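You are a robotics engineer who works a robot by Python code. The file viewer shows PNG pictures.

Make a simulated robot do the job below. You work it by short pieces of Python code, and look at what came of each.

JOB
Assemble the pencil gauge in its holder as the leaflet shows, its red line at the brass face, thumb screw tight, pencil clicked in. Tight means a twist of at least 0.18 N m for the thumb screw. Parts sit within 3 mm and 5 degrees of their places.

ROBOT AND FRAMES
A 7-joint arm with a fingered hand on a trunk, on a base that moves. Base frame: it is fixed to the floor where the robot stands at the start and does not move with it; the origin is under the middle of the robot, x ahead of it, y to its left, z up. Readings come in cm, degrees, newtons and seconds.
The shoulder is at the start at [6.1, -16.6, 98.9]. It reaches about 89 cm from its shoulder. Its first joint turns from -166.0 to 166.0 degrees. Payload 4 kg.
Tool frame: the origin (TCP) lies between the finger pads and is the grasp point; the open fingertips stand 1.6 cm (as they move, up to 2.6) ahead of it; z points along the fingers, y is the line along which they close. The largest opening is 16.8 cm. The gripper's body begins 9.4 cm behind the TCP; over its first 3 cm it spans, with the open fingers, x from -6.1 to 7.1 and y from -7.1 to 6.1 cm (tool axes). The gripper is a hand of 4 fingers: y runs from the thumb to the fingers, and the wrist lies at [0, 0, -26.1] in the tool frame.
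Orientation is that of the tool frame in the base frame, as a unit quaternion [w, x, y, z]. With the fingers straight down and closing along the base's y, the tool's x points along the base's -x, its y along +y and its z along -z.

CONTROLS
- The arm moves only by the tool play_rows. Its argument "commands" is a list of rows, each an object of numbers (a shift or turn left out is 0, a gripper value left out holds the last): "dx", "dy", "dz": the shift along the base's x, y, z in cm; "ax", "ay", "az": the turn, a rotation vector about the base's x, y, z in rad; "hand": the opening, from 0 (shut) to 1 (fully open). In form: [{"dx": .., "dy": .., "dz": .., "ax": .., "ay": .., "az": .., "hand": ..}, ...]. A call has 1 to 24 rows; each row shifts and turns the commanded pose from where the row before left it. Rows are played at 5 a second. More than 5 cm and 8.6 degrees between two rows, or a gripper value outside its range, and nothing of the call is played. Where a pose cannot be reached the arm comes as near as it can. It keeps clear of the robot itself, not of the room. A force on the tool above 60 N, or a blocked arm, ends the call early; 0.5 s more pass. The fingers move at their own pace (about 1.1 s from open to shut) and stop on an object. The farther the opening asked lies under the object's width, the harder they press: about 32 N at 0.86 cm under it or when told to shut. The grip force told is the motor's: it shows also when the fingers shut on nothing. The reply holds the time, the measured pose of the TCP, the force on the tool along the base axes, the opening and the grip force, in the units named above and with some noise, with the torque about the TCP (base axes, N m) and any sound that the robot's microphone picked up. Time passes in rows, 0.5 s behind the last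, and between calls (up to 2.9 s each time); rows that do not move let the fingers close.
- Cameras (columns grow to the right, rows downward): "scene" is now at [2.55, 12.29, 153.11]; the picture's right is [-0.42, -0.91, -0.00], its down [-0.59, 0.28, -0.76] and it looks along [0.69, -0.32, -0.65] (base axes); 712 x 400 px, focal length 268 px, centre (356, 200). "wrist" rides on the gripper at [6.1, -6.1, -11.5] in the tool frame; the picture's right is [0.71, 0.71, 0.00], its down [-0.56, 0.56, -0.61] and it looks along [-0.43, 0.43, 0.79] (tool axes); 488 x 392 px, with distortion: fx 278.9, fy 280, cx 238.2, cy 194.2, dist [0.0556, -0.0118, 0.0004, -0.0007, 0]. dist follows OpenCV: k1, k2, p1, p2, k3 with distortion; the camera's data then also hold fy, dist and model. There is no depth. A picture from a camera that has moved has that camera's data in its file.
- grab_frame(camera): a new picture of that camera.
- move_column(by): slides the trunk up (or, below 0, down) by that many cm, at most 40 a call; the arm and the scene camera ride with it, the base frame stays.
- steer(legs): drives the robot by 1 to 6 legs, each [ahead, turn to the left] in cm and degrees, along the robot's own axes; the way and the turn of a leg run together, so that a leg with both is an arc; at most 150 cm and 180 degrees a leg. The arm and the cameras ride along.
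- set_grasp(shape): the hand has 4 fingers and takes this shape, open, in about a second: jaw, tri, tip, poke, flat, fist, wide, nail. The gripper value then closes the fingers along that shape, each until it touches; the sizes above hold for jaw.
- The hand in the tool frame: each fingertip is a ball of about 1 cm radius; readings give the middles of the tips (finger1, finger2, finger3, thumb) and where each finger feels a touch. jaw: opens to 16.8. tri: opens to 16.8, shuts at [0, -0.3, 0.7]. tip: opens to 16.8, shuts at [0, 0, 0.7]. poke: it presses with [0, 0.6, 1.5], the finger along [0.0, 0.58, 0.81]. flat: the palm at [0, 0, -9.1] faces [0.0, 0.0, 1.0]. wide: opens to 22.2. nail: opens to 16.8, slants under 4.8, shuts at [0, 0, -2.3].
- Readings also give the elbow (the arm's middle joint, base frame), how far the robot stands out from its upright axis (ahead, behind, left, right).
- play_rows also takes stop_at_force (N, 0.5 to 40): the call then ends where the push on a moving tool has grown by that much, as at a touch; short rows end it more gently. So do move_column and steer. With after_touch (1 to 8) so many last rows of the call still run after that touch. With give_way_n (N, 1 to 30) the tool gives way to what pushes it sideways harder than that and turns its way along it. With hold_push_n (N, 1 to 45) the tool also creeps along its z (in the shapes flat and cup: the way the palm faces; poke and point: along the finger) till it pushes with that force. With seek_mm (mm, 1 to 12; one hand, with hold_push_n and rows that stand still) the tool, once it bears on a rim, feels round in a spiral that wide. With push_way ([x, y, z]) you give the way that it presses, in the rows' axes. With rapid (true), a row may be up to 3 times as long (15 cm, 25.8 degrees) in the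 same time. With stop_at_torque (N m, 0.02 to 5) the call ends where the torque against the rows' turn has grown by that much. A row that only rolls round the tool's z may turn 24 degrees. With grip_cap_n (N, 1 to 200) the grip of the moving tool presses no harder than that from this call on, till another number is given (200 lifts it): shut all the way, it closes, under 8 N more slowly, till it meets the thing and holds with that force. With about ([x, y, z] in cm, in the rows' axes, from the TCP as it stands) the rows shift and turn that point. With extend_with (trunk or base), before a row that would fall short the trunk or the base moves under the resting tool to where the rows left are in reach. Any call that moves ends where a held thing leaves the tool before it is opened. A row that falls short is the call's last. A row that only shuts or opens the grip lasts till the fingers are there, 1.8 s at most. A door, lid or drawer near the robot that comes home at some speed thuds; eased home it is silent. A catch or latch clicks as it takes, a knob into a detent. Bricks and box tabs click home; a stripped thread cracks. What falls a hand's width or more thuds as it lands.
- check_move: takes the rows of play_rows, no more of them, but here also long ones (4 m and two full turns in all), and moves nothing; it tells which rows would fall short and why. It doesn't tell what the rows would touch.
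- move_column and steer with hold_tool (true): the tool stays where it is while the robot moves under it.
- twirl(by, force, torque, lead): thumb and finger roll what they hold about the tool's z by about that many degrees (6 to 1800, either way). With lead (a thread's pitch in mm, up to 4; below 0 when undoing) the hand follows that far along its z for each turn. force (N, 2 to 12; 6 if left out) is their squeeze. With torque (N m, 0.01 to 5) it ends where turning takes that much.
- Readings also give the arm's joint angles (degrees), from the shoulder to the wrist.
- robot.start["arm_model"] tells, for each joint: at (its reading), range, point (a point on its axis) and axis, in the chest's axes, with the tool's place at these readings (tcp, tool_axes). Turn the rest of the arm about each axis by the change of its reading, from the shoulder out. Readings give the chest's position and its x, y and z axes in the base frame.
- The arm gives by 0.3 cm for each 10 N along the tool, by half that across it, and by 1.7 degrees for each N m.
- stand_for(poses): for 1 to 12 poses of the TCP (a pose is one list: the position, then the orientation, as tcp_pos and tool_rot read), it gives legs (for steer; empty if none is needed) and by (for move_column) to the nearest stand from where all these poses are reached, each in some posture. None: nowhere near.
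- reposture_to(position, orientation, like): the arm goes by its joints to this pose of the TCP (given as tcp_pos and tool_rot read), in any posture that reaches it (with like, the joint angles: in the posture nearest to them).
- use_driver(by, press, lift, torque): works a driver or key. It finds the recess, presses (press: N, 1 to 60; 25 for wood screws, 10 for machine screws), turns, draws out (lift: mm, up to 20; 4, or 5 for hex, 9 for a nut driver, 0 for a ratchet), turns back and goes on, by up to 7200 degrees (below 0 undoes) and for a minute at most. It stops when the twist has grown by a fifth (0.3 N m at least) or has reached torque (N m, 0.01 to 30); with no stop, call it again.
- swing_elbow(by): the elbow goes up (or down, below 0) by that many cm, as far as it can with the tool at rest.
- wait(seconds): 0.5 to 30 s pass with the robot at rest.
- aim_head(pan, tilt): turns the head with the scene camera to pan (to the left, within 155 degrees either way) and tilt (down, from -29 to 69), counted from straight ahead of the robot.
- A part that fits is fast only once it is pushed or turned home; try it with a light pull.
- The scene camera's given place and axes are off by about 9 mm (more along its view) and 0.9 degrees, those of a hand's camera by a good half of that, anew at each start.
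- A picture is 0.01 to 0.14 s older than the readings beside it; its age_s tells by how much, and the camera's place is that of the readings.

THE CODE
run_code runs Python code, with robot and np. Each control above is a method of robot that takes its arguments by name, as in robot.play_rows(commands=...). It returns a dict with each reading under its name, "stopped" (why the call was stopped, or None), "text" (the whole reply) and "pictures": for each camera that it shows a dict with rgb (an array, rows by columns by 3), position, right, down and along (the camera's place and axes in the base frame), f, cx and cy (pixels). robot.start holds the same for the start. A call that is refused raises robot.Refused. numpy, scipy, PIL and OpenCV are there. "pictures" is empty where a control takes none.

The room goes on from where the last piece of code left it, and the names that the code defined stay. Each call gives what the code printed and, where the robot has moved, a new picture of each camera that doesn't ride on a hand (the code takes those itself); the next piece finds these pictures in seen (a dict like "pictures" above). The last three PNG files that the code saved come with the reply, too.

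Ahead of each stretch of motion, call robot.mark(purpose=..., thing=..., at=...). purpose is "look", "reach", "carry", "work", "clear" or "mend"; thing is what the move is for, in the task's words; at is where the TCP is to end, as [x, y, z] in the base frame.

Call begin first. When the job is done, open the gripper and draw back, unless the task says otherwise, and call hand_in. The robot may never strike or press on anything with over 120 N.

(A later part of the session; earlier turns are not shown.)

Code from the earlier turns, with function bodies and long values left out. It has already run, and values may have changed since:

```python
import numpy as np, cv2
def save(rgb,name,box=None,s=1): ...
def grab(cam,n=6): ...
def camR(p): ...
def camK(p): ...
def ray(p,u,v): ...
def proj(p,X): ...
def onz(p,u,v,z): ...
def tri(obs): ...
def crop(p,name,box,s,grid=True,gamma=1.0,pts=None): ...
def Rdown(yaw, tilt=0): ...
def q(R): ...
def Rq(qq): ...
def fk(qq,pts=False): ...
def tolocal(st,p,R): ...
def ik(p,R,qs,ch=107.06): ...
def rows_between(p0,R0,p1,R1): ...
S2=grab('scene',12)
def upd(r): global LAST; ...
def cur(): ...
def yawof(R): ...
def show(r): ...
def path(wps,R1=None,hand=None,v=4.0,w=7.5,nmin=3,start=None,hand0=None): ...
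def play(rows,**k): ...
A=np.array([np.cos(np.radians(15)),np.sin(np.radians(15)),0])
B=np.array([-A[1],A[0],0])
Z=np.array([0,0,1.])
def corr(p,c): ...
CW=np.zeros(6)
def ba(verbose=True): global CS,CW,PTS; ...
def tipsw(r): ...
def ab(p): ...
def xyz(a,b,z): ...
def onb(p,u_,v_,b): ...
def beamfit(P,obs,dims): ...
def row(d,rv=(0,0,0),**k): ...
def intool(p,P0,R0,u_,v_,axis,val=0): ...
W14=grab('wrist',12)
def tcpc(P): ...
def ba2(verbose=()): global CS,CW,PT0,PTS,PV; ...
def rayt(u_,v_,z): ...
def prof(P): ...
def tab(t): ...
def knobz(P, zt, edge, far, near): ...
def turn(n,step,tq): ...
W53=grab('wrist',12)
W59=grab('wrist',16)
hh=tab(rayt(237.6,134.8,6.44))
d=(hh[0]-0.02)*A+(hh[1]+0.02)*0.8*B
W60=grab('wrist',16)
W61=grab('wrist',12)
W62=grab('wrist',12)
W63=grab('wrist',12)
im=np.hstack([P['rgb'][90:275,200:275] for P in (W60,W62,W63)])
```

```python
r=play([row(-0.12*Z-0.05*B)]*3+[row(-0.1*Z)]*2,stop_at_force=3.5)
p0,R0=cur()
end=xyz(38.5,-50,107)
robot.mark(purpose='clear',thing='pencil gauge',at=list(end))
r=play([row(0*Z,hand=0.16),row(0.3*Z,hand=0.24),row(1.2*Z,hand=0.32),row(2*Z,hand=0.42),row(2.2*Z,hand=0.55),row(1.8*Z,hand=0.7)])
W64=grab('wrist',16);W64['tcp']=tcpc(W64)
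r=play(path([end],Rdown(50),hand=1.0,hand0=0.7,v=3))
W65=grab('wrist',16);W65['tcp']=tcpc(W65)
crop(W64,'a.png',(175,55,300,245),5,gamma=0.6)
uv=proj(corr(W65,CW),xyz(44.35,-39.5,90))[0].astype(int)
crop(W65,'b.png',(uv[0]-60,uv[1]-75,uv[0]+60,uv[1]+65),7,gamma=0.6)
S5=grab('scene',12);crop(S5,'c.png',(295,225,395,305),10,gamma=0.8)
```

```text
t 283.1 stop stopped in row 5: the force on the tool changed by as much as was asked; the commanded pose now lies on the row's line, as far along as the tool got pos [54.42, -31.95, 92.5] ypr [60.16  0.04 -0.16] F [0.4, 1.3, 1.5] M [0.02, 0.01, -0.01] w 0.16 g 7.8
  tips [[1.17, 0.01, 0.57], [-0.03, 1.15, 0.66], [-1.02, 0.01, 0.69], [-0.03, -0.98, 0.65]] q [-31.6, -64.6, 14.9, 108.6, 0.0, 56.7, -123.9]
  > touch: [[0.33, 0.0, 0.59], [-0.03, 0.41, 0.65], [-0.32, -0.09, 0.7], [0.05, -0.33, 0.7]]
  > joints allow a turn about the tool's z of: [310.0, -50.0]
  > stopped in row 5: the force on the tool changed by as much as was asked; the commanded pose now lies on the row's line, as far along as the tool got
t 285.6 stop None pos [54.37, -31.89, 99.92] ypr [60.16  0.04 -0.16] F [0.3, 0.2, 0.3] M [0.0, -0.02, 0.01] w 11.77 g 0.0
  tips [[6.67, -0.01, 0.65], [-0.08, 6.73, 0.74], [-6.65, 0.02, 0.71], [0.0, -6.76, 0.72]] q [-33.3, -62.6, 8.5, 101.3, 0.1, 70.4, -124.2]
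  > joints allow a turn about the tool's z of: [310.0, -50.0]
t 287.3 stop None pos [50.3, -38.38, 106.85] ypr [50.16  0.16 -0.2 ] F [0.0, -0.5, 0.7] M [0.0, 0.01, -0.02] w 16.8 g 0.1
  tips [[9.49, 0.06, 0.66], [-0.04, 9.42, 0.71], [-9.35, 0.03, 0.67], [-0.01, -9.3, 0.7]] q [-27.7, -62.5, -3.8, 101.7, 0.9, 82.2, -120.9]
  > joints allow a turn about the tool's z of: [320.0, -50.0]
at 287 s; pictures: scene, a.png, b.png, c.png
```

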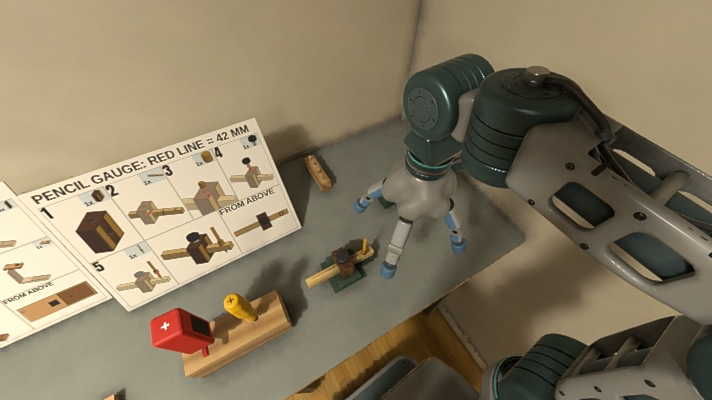

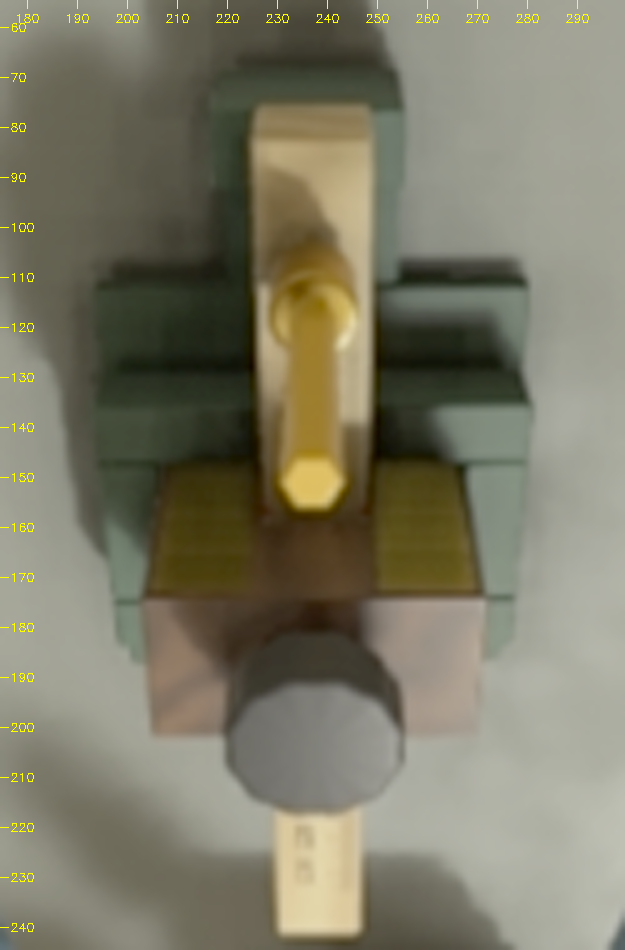

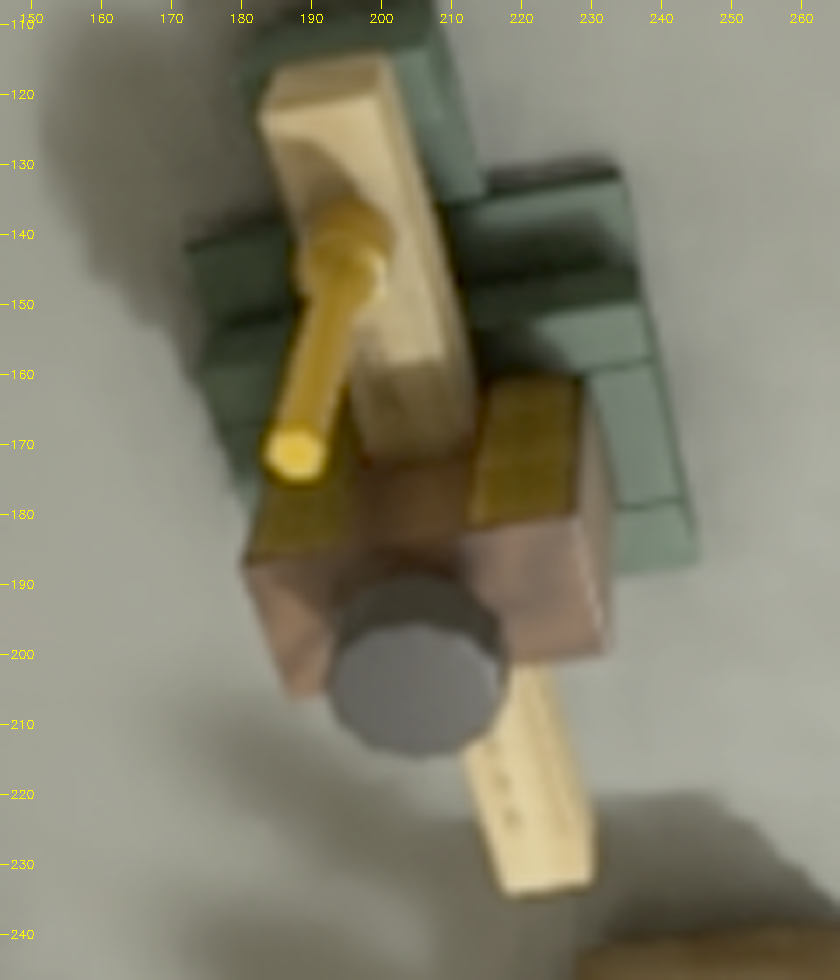

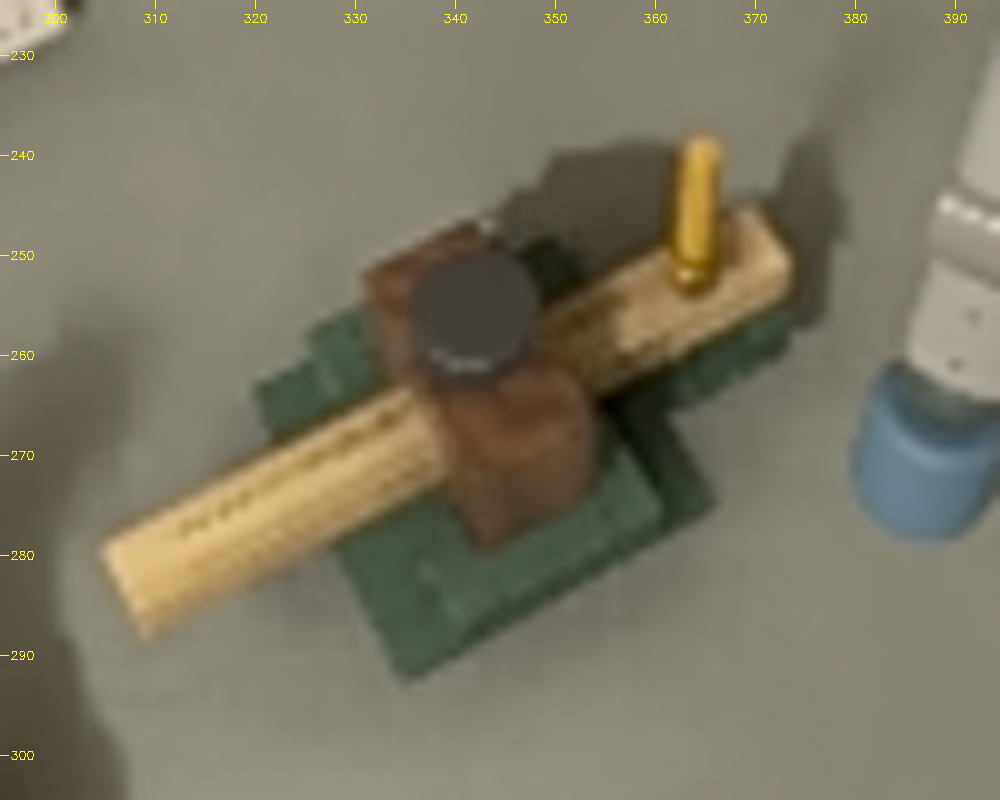

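```python
p1=corr(W64,CW);p2=corr(W65,CW)
top,_=tri([(p1,237.3,151.4),(p2,187.7,171.5)]);col,_=tri([(p1,237.4,117.5),(p2,194.6,145)])
sL,_=tri([(p1,271.6,174.3),(p2,228.3,180.7)]);sR,_=tri([(p1,203.2,174.2),(p2,180,187.4)])
bL,_=tri([(p1,249.4,82.3),(p2,199.7,120.2)])
print('pencil top',ab(top),'collar top',ab(col),'stock',ab(sL),ab(sR),'beam end',ab(bL))
print('pencil to face',ab((sL+sR)/2)[1]-ab(col)[1],'beam end to face',ab((sL+sR)/2)[1]-ab(bL)[1],'collar top over beam',col[2]-bL[2],'pencil top over stock',top[2]-sL[2])
im=np.vstack([S2['rgb'][110:400,0:460],S5['rgb'][110:400,0:460]]);save(im,'a.png',None,2)
```

```text
pencil top [ 44.25 -44.85  95.86] collar top [ 44.26 -44.84  90.56] stock [ 41.39 -40.32  91.58] [ 47.09 -40.39  91.68] beam end [ 43.34 -46.91  89.01]
pencil to face 4.477600849952999 beam end to face 6.550524470211478 collar top over beam 1.5540109081547229 pencil top over stock 4.281619818239449
at 287 s; pictures: a.png
```

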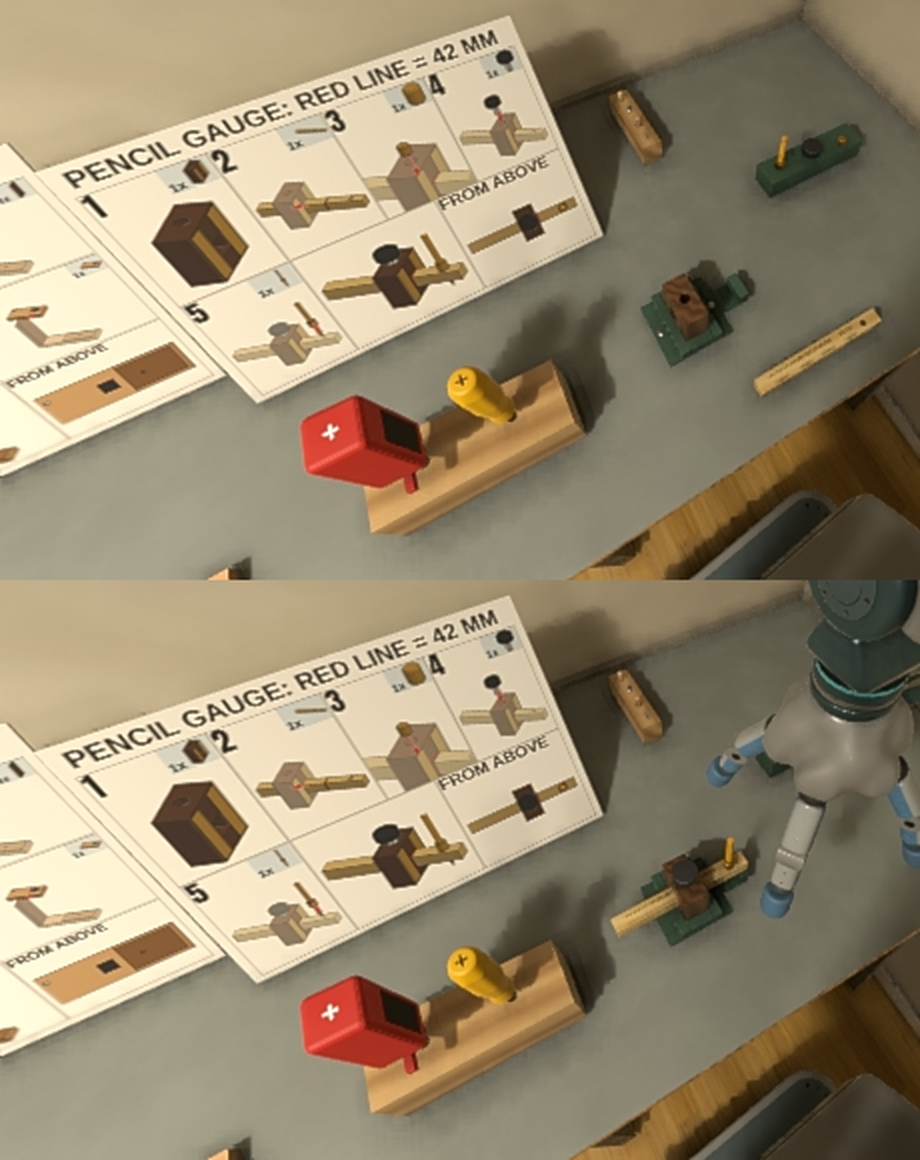

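```python
for n,P,e_,b_ in [('W14',W14,(240,235.6),(238.6,132.6)),('W64',W64,(237.4,174.2),(237.2,82.4)),('W65',W65,(204.3,184.1),(191.3,121.7))]:
    p=corr(P,CW);f_=ab(onz(p,*e_,91.74));e2=ab(onz(p,*b_,89.17));print(n,f_,e2,f_[1]-e2[1])
p=corr(W64,CW);print('pencil',ab(onz(p,237.4,117.5,90.62)))
crop(W64,'a.png',(215,140,260,180),20,gamma=0.55)
crop(W53,'b.png',(200,70,260,125),15,gamma=0.55)
```

```text
W14 [ 44.32 -40.54  91.74] [ 44.31 -46.96  89.17] 6.423909868872265
W64 [ 44.24 -40.4   91.74] [ 44.26 -46.93  89.17] 6.535000504779646
W65 [ 44.17 -40.47  91.74] [ 44.25 -46.97  89.17] 6.504165028456306
pencil [ 44.24 -44.8   90.62]
at 287 s; pictures: a.png, b.png
```

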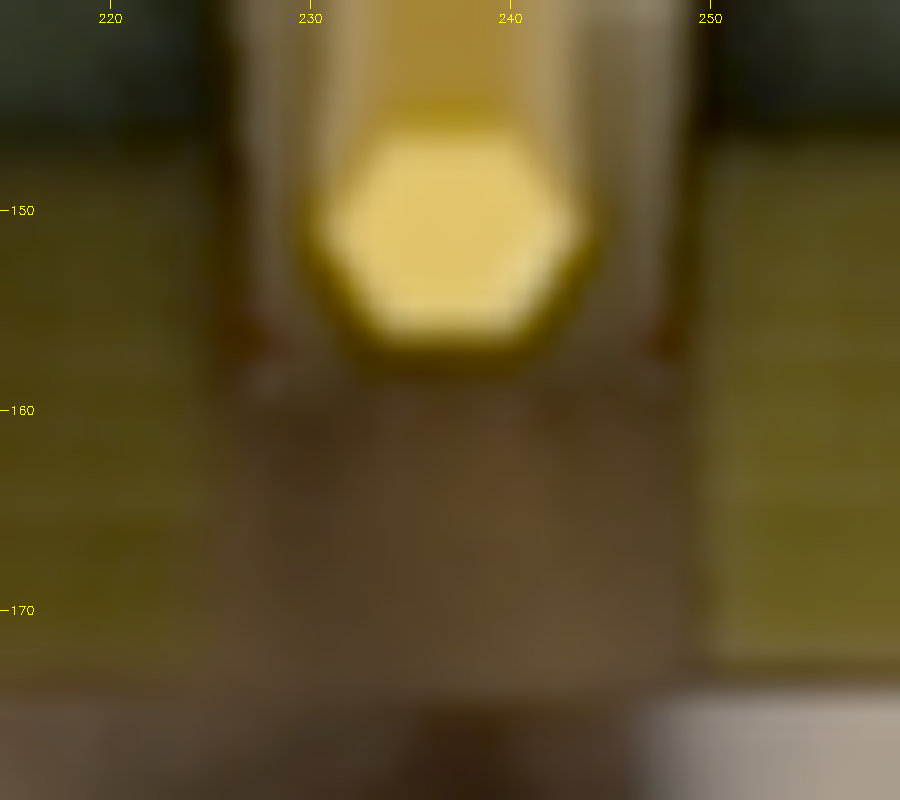

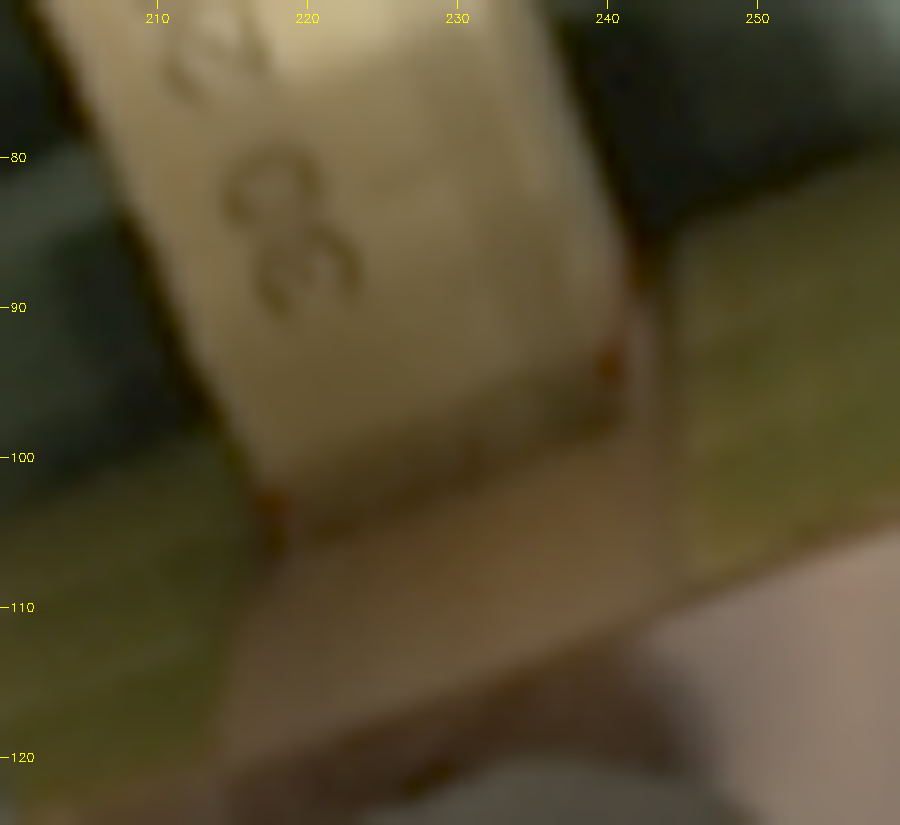

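Request:
hand_in()

```text
Handed in.
```

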